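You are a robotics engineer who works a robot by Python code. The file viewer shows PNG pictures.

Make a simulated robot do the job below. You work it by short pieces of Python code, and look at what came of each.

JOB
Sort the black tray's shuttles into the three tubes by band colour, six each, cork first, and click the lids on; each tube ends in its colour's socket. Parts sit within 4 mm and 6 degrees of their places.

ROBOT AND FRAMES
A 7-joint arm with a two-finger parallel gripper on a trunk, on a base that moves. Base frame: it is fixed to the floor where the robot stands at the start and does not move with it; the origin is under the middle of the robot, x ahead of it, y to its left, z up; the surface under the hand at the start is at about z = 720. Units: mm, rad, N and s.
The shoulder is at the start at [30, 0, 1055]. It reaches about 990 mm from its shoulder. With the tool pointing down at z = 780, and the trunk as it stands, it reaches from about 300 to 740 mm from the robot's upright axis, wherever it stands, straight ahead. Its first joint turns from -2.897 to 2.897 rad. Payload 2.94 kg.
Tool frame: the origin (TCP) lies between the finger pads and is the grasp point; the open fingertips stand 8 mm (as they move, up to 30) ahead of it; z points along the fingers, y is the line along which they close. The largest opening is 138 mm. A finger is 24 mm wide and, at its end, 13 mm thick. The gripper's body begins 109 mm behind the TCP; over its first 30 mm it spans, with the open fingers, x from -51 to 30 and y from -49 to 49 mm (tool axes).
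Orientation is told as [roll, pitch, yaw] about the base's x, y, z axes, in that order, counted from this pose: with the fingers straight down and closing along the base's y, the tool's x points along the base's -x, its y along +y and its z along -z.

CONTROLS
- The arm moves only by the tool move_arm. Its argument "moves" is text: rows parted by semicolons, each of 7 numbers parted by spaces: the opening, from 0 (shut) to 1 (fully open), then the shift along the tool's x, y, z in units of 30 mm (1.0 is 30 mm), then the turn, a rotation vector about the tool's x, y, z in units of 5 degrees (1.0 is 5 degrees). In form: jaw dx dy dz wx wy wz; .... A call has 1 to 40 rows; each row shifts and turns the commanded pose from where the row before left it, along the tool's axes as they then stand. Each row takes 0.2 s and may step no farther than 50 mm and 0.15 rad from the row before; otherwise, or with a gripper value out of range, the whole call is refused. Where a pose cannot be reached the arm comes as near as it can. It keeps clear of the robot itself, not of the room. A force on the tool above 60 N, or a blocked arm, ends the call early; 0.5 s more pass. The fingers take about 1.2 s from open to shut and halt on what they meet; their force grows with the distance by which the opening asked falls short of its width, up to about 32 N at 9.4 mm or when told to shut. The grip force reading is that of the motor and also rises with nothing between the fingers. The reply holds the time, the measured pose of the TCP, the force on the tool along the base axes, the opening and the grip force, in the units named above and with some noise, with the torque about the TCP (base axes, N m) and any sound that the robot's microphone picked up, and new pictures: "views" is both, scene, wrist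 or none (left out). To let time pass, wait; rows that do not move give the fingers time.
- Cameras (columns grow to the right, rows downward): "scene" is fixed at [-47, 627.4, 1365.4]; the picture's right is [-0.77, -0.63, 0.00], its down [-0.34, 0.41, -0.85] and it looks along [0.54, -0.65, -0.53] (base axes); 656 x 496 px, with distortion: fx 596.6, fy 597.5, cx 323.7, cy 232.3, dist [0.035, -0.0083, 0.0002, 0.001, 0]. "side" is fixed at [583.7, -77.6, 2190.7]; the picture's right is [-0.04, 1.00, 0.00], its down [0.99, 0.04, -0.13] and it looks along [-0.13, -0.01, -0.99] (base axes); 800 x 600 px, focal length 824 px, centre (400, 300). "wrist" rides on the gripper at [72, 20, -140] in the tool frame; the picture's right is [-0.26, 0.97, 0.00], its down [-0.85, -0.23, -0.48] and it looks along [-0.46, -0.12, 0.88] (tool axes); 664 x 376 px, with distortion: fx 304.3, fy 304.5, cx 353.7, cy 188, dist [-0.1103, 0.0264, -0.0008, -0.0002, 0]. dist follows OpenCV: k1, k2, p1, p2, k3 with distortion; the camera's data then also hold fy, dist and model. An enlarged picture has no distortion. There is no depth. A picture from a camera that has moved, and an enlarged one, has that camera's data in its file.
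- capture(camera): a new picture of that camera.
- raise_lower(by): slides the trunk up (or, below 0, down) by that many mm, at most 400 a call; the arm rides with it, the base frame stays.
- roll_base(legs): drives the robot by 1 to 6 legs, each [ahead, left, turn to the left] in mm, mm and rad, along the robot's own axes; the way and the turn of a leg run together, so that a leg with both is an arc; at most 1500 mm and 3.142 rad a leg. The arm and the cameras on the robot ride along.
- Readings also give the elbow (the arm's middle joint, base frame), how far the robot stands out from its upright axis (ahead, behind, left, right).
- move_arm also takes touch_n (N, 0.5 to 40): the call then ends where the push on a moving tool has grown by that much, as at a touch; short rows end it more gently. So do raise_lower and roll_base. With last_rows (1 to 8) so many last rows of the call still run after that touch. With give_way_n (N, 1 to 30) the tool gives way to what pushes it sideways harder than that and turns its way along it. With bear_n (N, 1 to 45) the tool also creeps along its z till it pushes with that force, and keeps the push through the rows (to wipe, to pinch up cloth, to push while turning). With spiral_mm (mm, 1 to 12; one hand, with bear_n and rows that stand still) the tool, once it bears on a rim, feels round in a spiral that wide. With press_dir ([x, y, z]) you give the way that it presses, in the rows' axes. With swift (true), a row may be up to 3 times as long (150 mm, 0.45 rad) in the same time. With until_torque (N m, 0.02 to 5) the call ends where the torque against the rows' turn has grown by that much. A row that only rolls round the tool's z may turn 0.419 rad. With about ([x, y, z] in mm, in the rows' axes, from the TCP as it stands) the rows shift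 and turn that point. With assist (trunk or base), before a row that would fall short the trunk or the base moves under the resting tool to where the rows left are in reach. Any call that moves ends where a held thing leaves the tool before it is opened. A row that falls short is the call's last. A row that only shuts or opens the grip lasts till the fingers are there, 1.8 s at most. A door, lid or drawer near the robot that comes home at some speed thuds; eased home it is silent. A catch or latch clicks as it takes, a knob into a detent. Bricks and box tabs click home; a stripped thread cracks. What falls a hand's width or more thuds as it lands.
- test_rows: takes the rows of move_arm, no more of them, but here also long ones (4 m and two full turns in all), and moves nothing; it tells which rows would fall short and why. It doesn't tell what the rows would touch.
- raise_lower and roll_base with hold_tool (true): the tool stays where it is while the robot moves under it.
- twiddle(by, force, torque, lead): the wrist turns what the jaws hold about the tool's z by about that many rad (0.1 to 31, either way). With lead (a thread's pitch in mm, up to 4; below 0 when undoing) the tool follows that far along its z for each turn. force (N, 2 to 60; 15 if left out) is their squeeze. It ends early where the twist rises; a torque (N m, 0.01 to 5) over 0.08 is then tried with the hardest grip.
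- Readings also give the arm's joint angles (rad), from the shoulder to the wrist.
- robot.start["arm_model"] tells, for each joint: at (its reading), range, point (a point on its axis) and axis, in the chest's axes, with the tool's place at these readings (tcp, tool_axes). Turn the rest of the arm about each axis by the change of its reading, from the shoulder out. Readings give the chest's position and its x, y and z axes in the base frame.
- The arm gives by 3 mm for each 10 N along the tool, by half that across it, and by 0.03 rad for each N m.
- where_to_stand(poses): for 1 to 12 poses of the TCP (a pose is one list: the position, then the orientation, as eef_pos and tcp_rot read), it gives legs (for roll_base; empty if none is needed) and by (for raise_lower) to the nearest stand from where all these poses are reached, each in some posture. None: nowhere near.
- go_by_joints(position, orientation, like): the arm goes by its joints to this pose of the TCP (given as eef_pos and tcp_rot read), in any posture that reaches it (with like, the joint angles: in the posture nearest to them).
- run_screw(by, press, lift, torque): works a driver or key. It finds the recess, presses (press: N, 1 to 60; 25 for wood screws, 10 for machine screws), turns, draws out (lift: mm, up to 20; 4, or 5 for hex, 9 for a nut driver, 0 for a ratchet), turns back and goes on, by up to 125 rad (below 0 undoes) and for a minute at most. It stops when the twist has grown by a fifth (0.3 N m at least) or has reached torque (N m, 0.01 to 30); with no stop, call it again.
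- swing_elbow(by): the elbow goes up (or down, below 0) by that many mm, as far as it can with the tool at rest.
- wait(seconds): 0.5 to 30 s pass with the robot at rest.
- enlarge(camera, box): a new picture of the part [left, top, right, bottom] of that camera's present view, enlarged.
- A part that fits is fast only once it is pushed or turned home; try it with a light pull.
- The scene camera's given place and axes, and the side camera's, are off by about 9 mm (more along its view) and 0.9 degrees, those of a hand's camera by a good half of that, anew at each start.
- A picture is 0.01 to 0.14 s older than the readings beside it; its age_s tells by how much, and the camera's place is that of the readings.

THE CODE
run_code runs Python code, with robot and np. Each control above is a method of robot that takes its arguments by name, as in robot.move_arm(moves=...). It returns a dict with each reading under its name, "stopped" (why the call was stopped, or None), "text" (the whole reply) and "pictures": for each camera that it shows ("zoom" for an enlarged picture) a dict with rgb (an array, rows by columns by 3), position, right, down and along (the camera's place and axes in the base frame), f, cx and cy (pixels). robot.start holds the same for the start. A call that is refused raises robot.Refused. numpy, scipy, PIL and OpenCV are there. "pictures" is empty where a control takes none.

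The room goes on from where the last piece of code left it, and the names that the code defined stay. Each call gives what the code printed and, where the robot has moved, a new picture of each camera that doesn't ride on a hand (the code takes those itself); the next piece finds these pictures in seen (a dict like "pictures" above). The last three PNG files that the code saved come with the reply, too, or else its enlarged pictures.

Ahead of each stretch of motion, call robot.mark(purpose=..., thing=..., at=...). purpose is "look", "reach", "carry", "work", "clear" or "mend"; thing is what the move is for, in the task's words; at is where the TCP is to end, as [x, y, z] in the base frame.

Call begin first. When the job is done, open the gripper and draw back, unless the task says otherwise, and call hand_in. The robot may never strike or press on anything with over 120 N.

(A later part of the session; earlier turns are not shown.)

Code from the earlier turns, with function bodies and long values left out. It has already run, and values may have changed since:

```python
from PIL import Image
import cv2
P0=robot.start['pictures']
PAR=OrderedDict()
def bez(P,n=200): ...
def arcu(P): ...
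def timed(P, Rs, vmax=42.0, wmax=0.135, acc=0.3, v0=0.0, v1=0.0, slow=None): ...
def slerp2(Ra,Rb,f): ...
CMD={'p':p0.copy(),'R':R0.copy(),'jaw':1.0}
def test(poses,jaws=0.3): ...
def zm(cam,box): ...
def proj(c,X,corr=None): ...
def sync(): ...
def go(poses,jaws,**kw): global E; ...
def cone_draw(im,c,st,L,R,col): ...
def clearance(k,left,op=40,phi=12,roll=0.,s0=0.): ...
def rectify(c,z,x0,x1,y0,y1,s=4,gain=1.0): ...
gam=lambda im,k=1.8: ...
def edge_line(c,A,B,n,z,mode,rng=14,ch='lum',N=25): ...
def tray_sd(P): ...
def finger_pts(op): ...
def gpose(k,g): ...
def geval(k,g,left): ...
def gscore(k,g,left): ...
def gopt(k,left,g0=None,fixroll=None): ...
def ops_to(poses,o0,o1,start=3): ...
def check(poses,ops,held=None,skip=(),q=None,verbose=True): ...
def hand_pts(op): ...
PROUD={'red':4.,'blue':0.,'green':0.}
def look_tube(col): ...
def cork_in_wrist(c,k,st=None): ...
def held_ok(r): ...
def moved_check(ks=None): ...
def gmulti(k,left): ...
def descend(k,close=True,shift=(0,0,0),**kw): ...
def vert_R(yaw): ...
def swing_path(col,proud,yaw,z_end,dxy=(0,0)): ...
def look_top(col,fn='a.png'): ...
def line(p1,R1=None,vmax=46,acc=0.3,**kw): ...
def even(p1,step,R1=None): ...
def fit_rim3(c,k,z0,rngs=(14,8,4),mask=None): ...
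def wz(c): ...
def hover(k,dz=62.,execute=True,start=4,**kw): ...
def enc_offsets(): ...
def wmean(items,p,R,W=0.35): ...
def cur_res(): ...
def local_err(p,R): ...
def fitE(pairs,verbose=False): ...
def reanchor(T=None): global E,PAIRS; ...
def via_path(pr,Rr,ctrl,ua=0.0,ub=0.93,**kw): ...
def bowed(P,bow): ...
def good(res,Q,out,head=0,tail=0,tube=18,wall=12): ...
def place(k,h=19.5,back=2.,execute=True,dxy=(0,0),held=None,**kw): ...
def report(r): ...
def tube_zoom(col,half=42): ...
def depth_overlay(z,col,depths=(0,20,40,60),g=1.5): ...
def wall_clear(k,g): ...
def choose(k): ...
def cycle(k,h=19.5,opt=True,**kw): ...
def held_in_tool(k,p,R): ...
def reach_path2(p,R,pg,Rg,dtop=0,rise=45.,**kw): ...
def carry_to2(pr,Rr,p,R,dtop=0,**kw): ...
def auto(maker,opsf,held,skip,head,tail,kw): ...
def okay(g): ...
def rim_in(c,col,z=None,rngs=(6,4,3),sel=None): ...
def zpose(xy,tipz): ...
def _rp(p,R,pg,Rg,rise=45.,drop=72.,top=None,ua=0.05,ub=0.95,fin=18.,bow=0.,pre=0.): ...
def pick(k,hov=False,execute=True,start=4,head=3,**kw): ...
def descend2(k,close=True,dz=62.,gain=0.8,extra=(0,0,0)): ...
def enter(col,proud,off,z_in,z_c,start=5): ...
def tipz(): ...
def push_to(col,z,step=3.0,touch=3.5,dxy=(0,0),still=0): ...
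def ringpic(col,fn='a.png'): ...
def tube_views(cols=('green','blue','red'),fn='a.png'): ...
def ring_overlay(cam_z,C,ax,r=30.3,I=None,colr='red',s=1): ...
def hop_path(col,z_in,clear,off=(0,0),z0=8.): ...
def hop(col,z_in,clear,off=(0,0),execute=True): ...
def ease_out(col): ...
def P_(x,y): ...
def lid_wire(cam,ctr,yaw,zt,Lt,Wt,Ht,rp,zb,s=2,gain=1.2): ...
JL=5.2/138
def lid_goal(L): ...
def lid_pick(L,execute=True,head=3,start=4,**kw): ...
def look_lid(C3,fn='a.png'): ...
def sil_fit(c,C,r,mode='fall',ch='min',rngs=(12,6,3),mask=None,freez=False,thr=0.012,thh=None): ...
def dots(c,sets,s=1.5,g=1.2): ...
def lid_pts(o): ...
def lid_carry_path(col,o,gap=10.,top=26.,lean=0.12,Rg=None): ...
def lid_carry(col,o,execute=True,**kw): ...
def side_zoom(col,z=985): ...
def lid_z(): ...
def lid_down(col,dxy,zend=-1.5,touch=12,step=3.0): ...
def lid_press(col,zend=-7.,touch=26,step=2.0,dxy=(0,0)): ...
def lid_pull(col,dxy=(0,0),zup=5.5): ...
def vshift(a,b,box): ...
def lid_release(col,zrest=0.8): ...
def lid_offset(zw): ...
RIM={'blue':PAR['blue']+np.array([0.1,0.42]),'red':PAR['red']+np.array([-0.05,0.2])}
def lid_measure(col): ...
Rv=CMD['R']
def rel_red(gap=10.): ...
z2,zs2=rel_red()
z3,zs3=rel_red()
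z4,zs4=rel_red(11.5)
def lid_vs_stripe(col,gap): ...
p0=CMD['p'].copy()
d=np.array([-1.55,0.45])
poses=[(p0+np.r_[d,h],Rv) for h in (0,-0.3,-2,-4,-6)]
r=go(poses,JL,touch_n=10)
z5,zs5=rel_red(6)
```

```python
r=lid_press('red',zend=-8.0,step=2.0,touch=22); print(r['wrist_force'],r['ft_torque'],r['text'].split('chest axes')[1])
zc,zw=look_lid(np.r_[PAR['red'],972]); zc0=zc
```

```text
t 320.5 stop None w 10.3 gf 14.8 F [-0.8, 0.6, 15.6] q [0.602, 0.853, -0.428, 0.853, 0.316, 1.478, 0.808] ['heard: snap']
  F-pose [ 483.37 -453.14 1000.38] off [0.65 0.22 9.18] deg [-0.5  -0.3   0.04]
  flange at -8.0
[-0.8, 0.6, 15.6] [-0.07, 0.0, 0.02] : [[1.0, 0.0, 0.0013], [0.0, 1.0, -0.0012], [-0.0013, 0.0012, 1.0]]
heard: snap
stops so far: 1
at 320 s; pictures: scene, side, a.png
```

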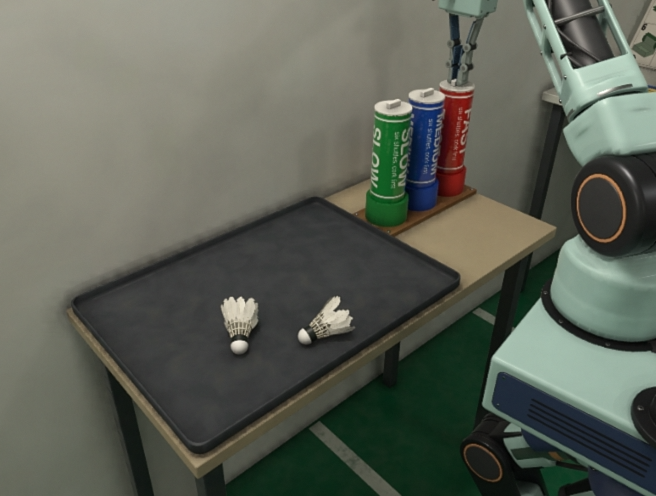

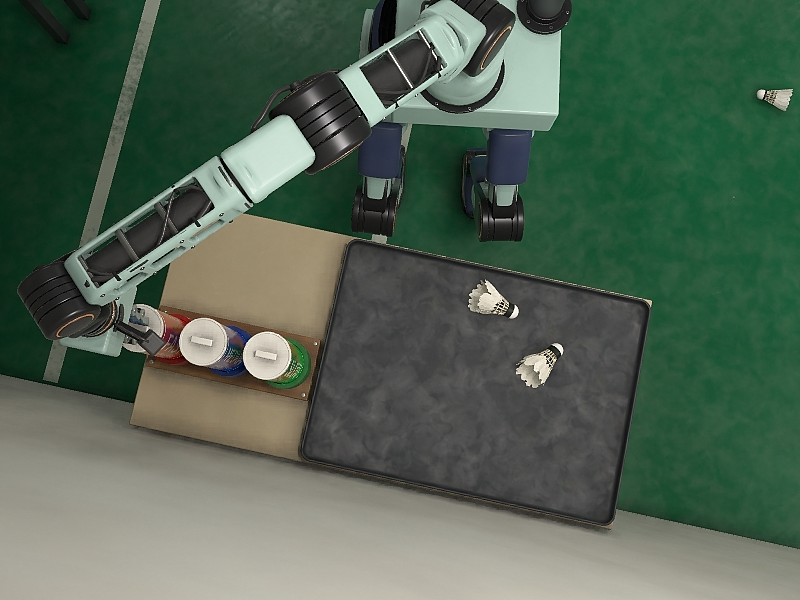

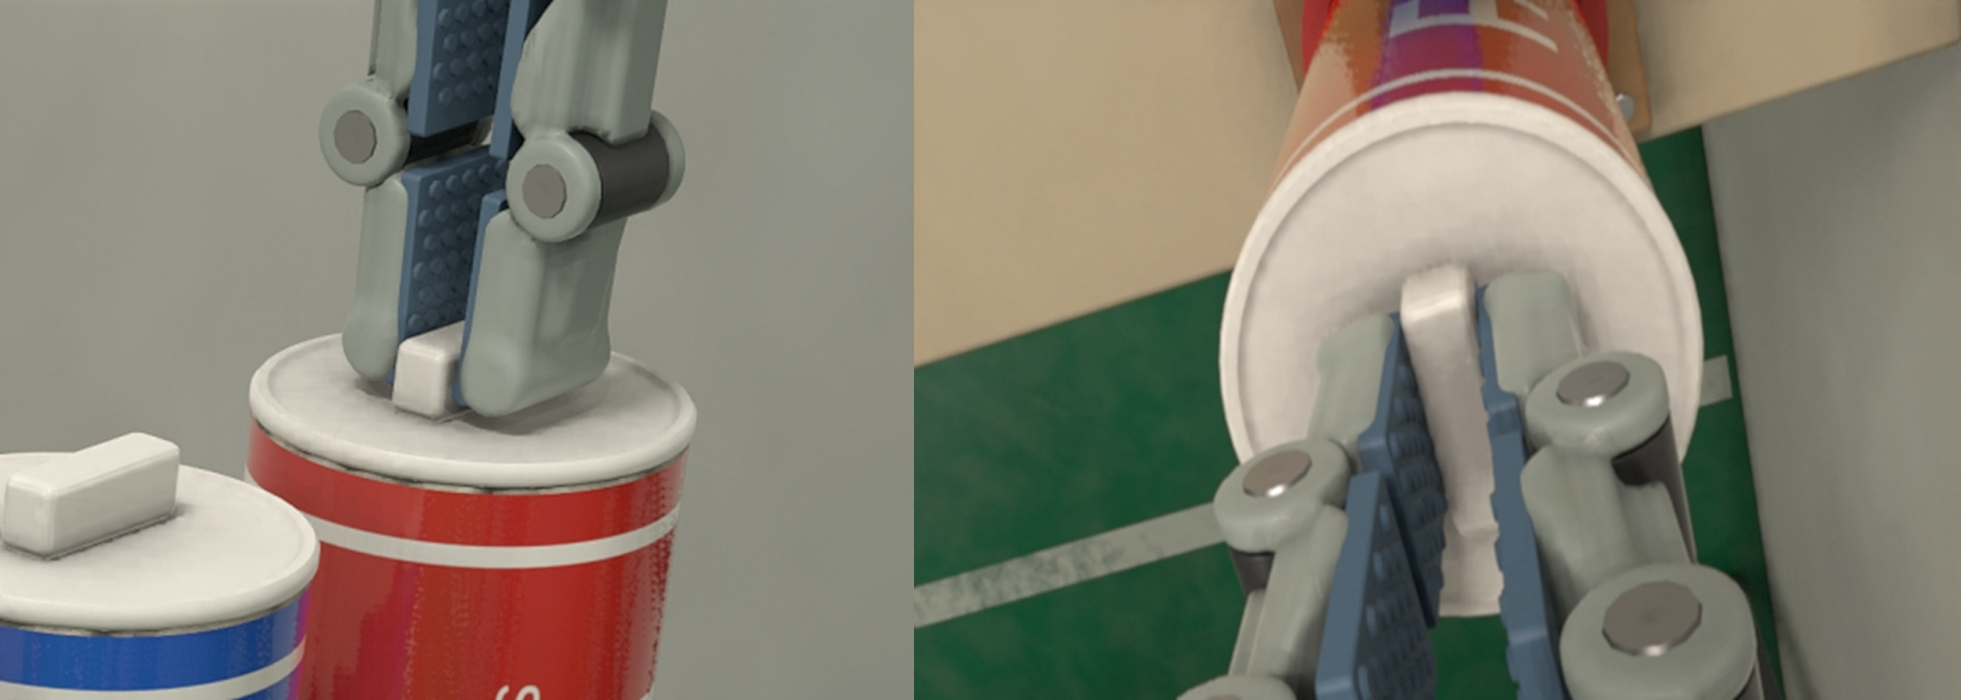

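```python
r=lid_pull('red',(-0.2,0.2),zup=5.2)
zc,zw=look_lid(np.r_[PAR['red'],972])
a=vshift(zc0,zc,(190,270,260,320)); b=vshift(zc0,zc,(250,372,480,440)); print('lid px',a,'tube px',b)
if a[1]<-8 and abs(a[1]-b[1])<=3:
    r=lid_release('red',zrest=0.5); PROUD['red']=13.
    zc,zw=look_lid(np.r_[PAR['red'],972],fn='b.png'); print('lid px',vshift(zc0,zc,(190,270,260,320)),'tube px',vshift(zc0,zc,(250,372,480,440)))
# plan the draw-back
p=CMD['p'].copy(); e=np.array([385.,-370.,1062.])
P=bez([p,p+[0,0,30],p+[0,0,52],np.r_[(p[:2]+e[:2])/2,1062],e]); poses=timed(P,slerp2(CMD['R'],CMD['R'],arcu(P)),vmax=32,acc=0.25)
ops=[30,30,30]+[138]*(len(poses)-3); res,Q,out=check(poses,ops); print(test(poses),np.round(out['tube']),Q[:,1].min()); print(np.array([q for q,_ in poses]).round())
```

```text
t 321.6 stop None w 10.3 gf 13.6 F [0.27, -0.49, -0.95] q [0.609, 0.859, -0.428, 0.82, 0.314, 1.513, 0.812] []
  F-pose [ 482.17 -452.79 1004.41] off [-0.36  0.37  0.01] deg [ 0.03  0.23 -0.06]
lid px (np.int64(4), np.int64(-19), 0.99) tube px (np.int64(4), np.int64(-19), 0.99)
t 322.6 stop None w 30.3 gf 0.0 F [-0.46, -0.11, -0.27] q [0.609, 0.864, -0.426, 0.829, 0.314, 1.503, 0.81] []
  F-pose [ 482.81 -452.98  999.28] off [ 0.66 -0.01 -0.42] deg [ 0.01  0.08 -0.07]
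lid px (np.int64(18), np.int64(10), 0.91) tube px (np.int64(-2), np.int64(0), 0.99)
n 10 {'tube': (-6.1, 0), 'wall': (80.3, 3), 'sh': (99.0, 0), 'floor': (247.0, 0), 'held_sh': (99.0, 0), 'tray': (299.1, 9)} ikerr 0.0 min j6 1.35 end [ 0.8   0.37 -0.    1.42 -0.    1.35  0.92]
every row is in reach [-6.  0. 13. 38. 42. 49. 53. 54. 54. 55.] 0.37495607229940936
[[ 482. -453. 1003.]
 [ 482. -453. 1013.]
 [ 479. -450. 1028.]
 [ 466. -439. 1044.]
 [ 446. -422. 1054.]
 [ 425. -404. 1059.]
 [ 408. -389. 1061.]
 [ 395. -379. 1062.]
 [ 388. -372. 1062.]
 [ 385. -370. 1062.]]
at 323 s; pictures: scene, side, a.png, b.png
```

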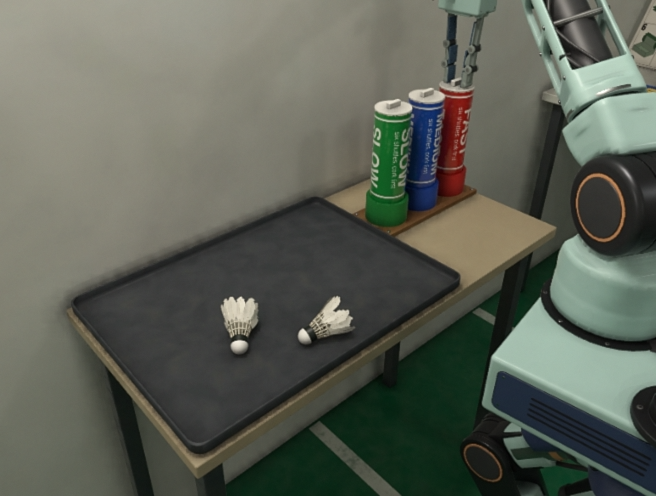

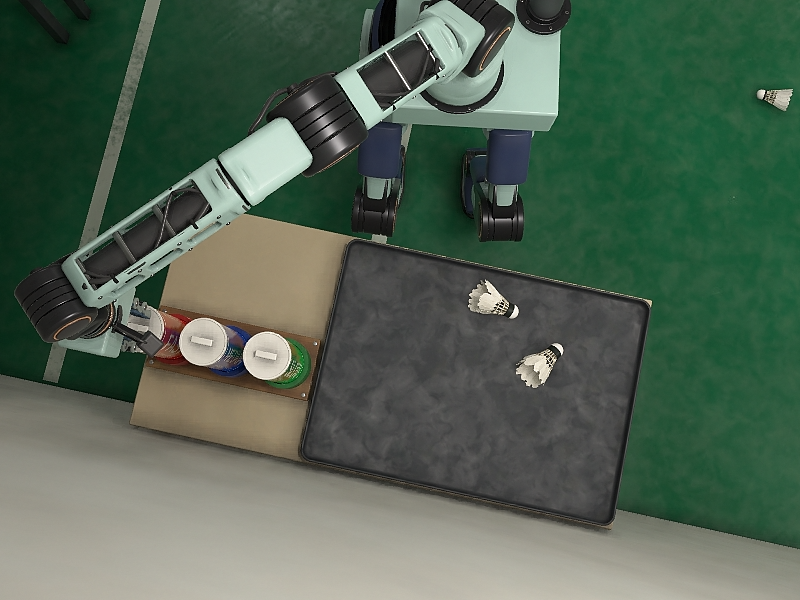

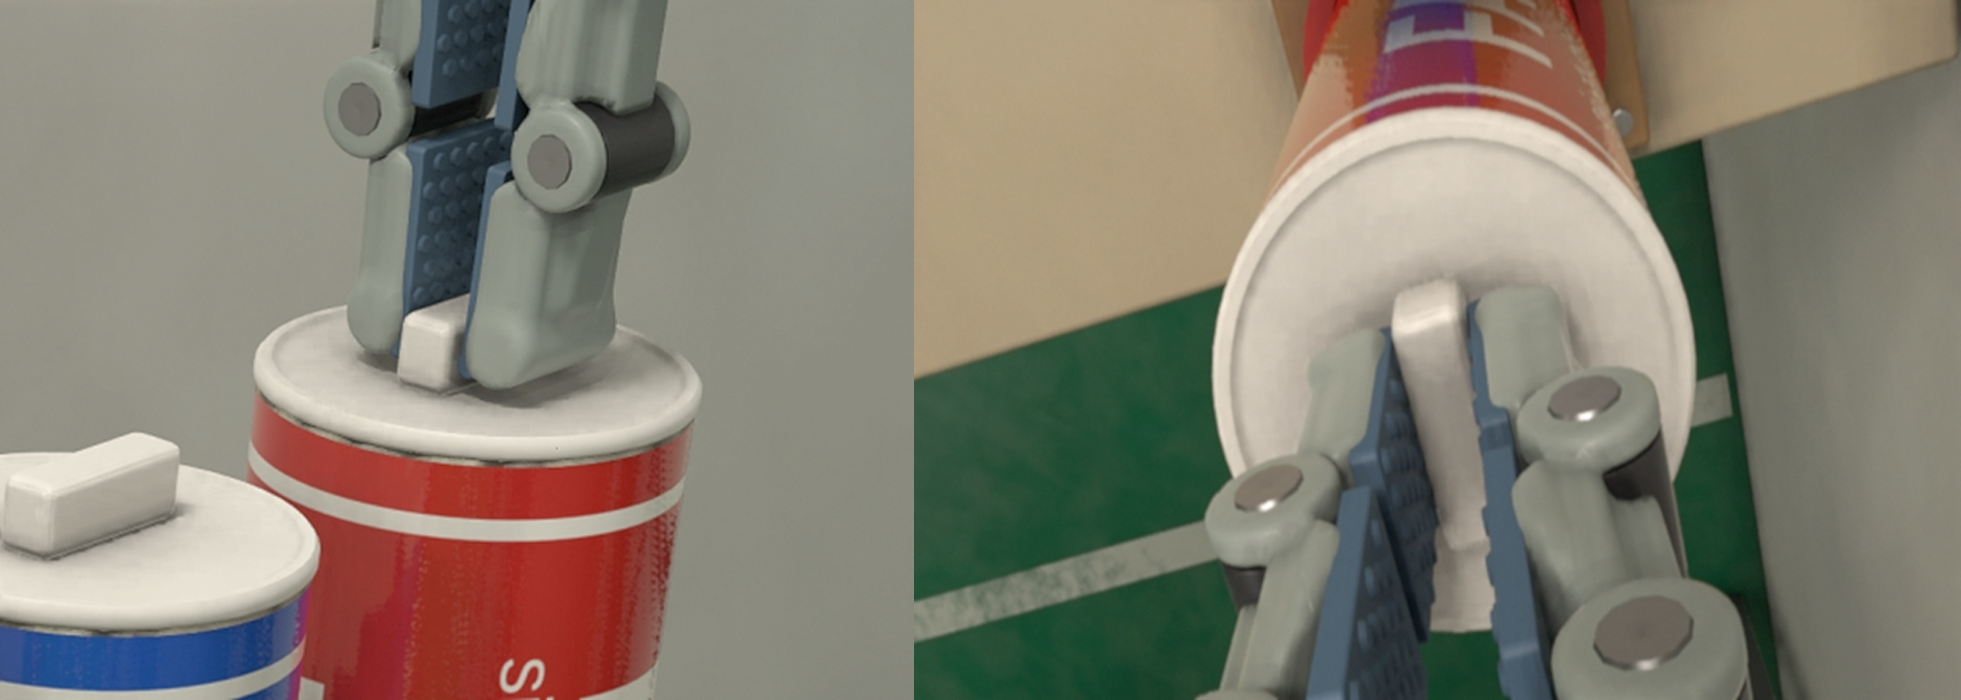

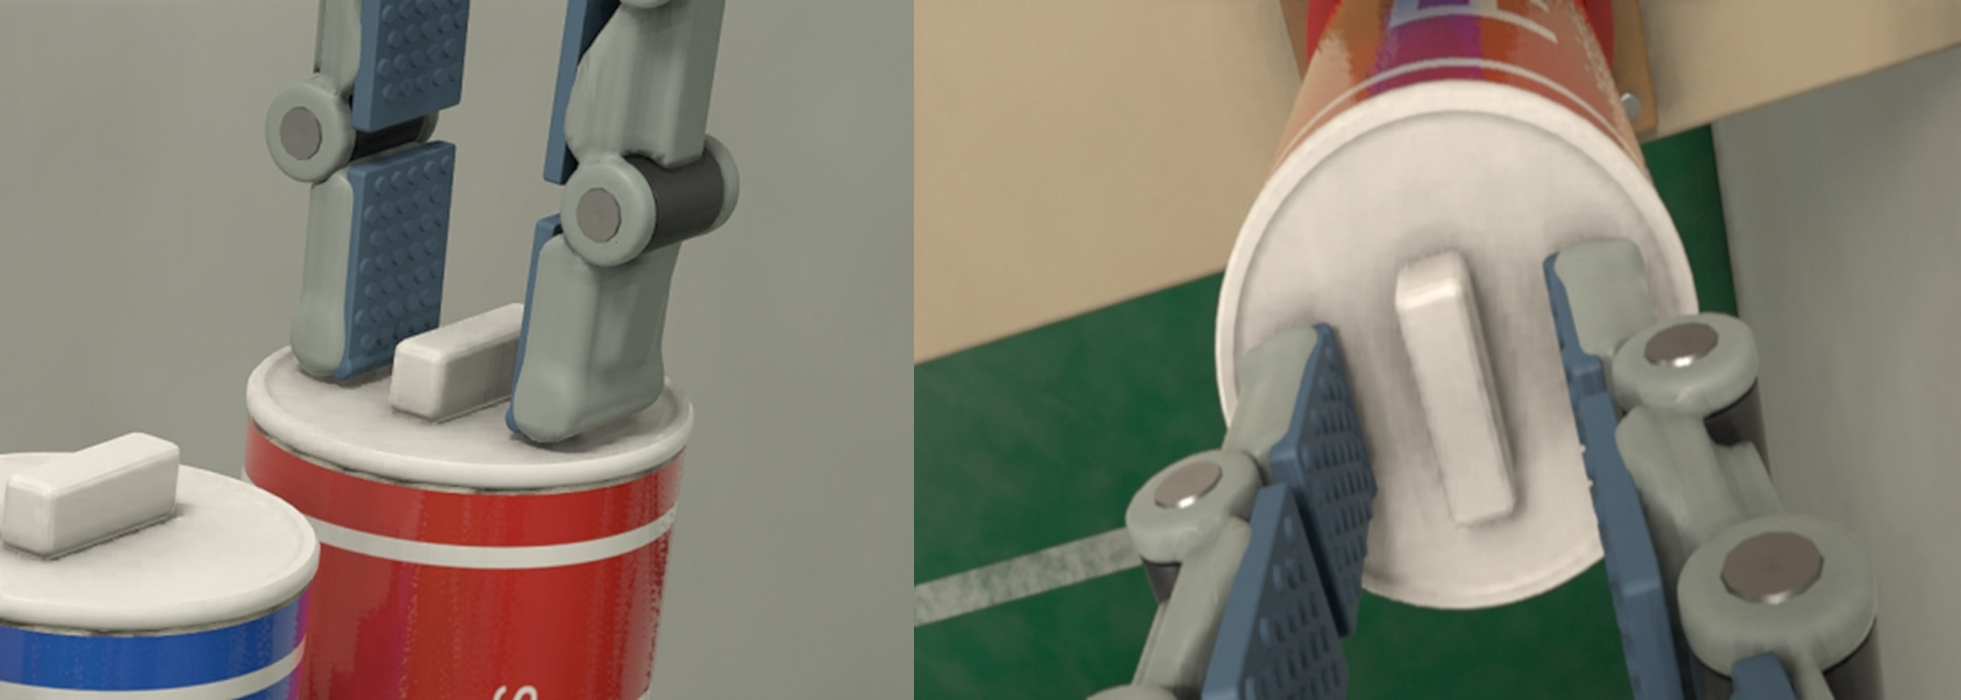

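```python
p=CMD['p'].copy(); e=np.array([345.,-385.,1105.])
P=bez([p,p+[0,0,35],p+[-5,3,62],np.r_[(p[:2]+e[:2])/2,1092],e]); poses=timed(P,slerp2(CMD['R'],CMD['R'],arcu(P)),vmax=34,acc=0.25)
ops=[30,30,30]+[138]*(len(poses)-3); res,Q,out=check(poses,ops); tt=test(poses); print(tt,np.round(out['tube']),Q[:,1].min())
assert tt=='every row is in reach' and Q[:,1].min()>0.2 and min(out['tube'][3:])>25
robot.mark(purpose='clear',thing='closed tubes',at=e.tolist())
r=go(poses,[o/138 for o in ops])
moved_check(['K1','K2'])
z1=zm('scene',[345,65,495,240]); z2=zm('side',[105,280,335,420])
Image.fromarray(z1['rgb']).save('a.png'); Image.fromarray(z2['rgb']).save('b.png')
for col in ('green','blue','red'):
    zs=side_zoom(col,972); x,n,e_,_,_=sil_fit(zs,np.r_[PAR[col],969.7],35.39,rngs=(14,6,3),thr=0.03); print(col,'lid centre vs first rim place',(x[:2]-PAR[col]).round(1),n,round(e_,2))
A=[]
for col in ('green','blue','red'):
    uv=proj(dict(P0['scene'],cam='scene'),np.r_[PAR[col],968]); A.append(cv2.resize(gam(zm('scene',[uv[0]-26,uv[1]-20,uv[0]+26,uv[1]+19])['rgb'],1.3),(640,480)))
Image.fromarray(np.hstack(A)).save('c.png')
```

```text
n 10 {'tube': (-5.7, 0), 'wall': (86.0, 3), 'sh': (99.0, 0), 'floor': (247.5, 0), 'held_sh': (99.0, 0), 'tray': (313.4, 3)} ikerr 0.0 min j6 1.45 end [ 0.88  0.32 -0.01  1.37  0.    1.45  0.84]
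every row is in reach [ -6.   3.  19.  44.  60.  75.  85.  93.  99. 103.] 0.32030756442261527
t 324.9 stop None w 137.9 gf 0.0 F [0.6, 0.7, 0.6] q [0.517, 0.347, -0.499, 1.375, 0.164, 1.457, 0.721] []
  F-pose [ 344.45 -384.17 1105.18] off [-0.55  0.83  0.18] deg [-0.06 -0.27 -0.02]
changed or hidden: {}
green lid centre vs first rim place [-0.1  0.8] 114 0.57
blue lid centre vs first rim place [-0.2  0.3] 105 0.61
red lid centre vs first rim place [0.7 0.2] 104 0.6
at 325 s; pictures: scene, side, a.png, b.png, c.png
```

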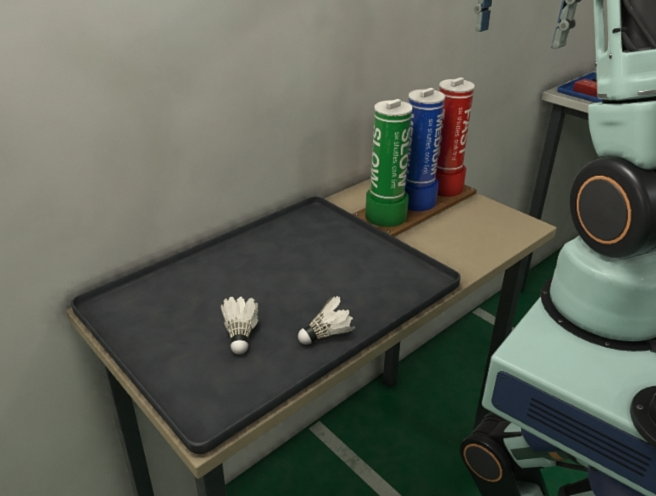

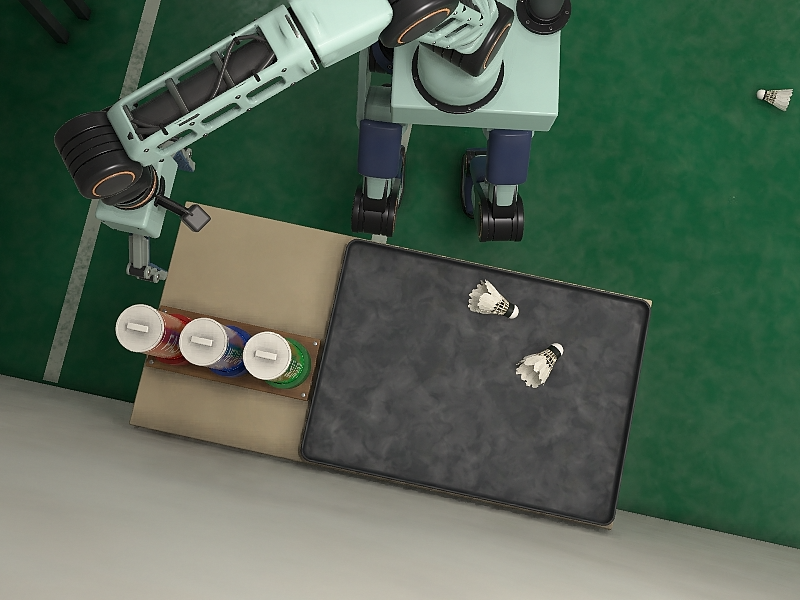

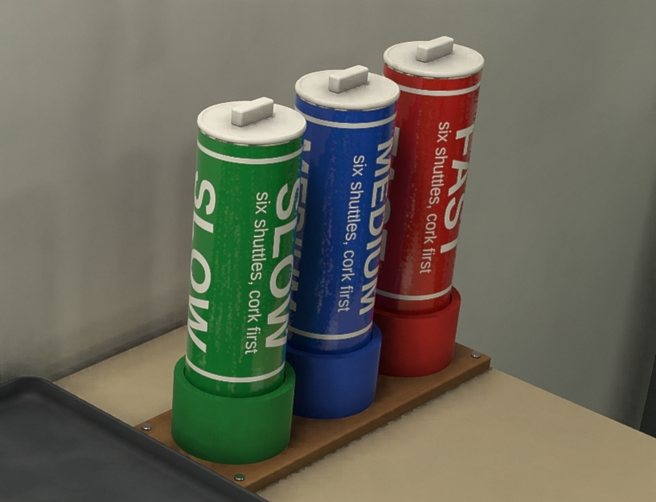

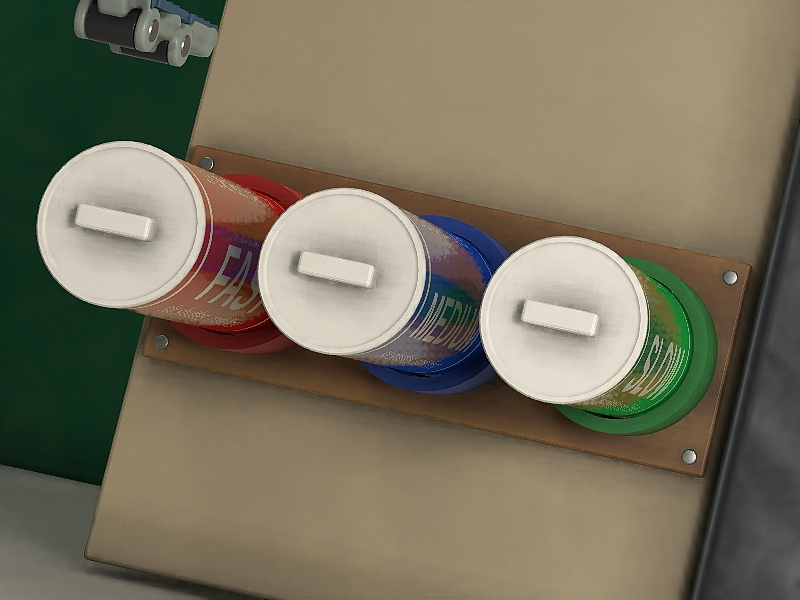

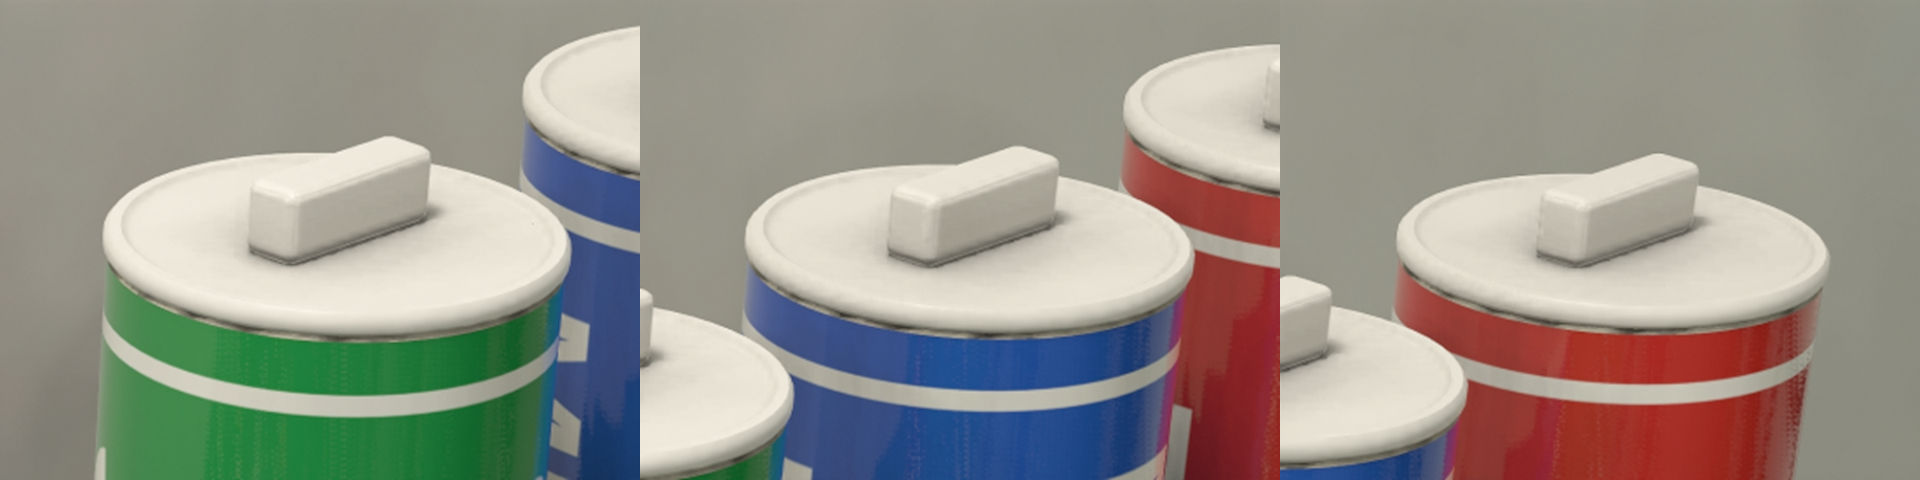

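Request:
hand_in()

```text
Handed in.
```

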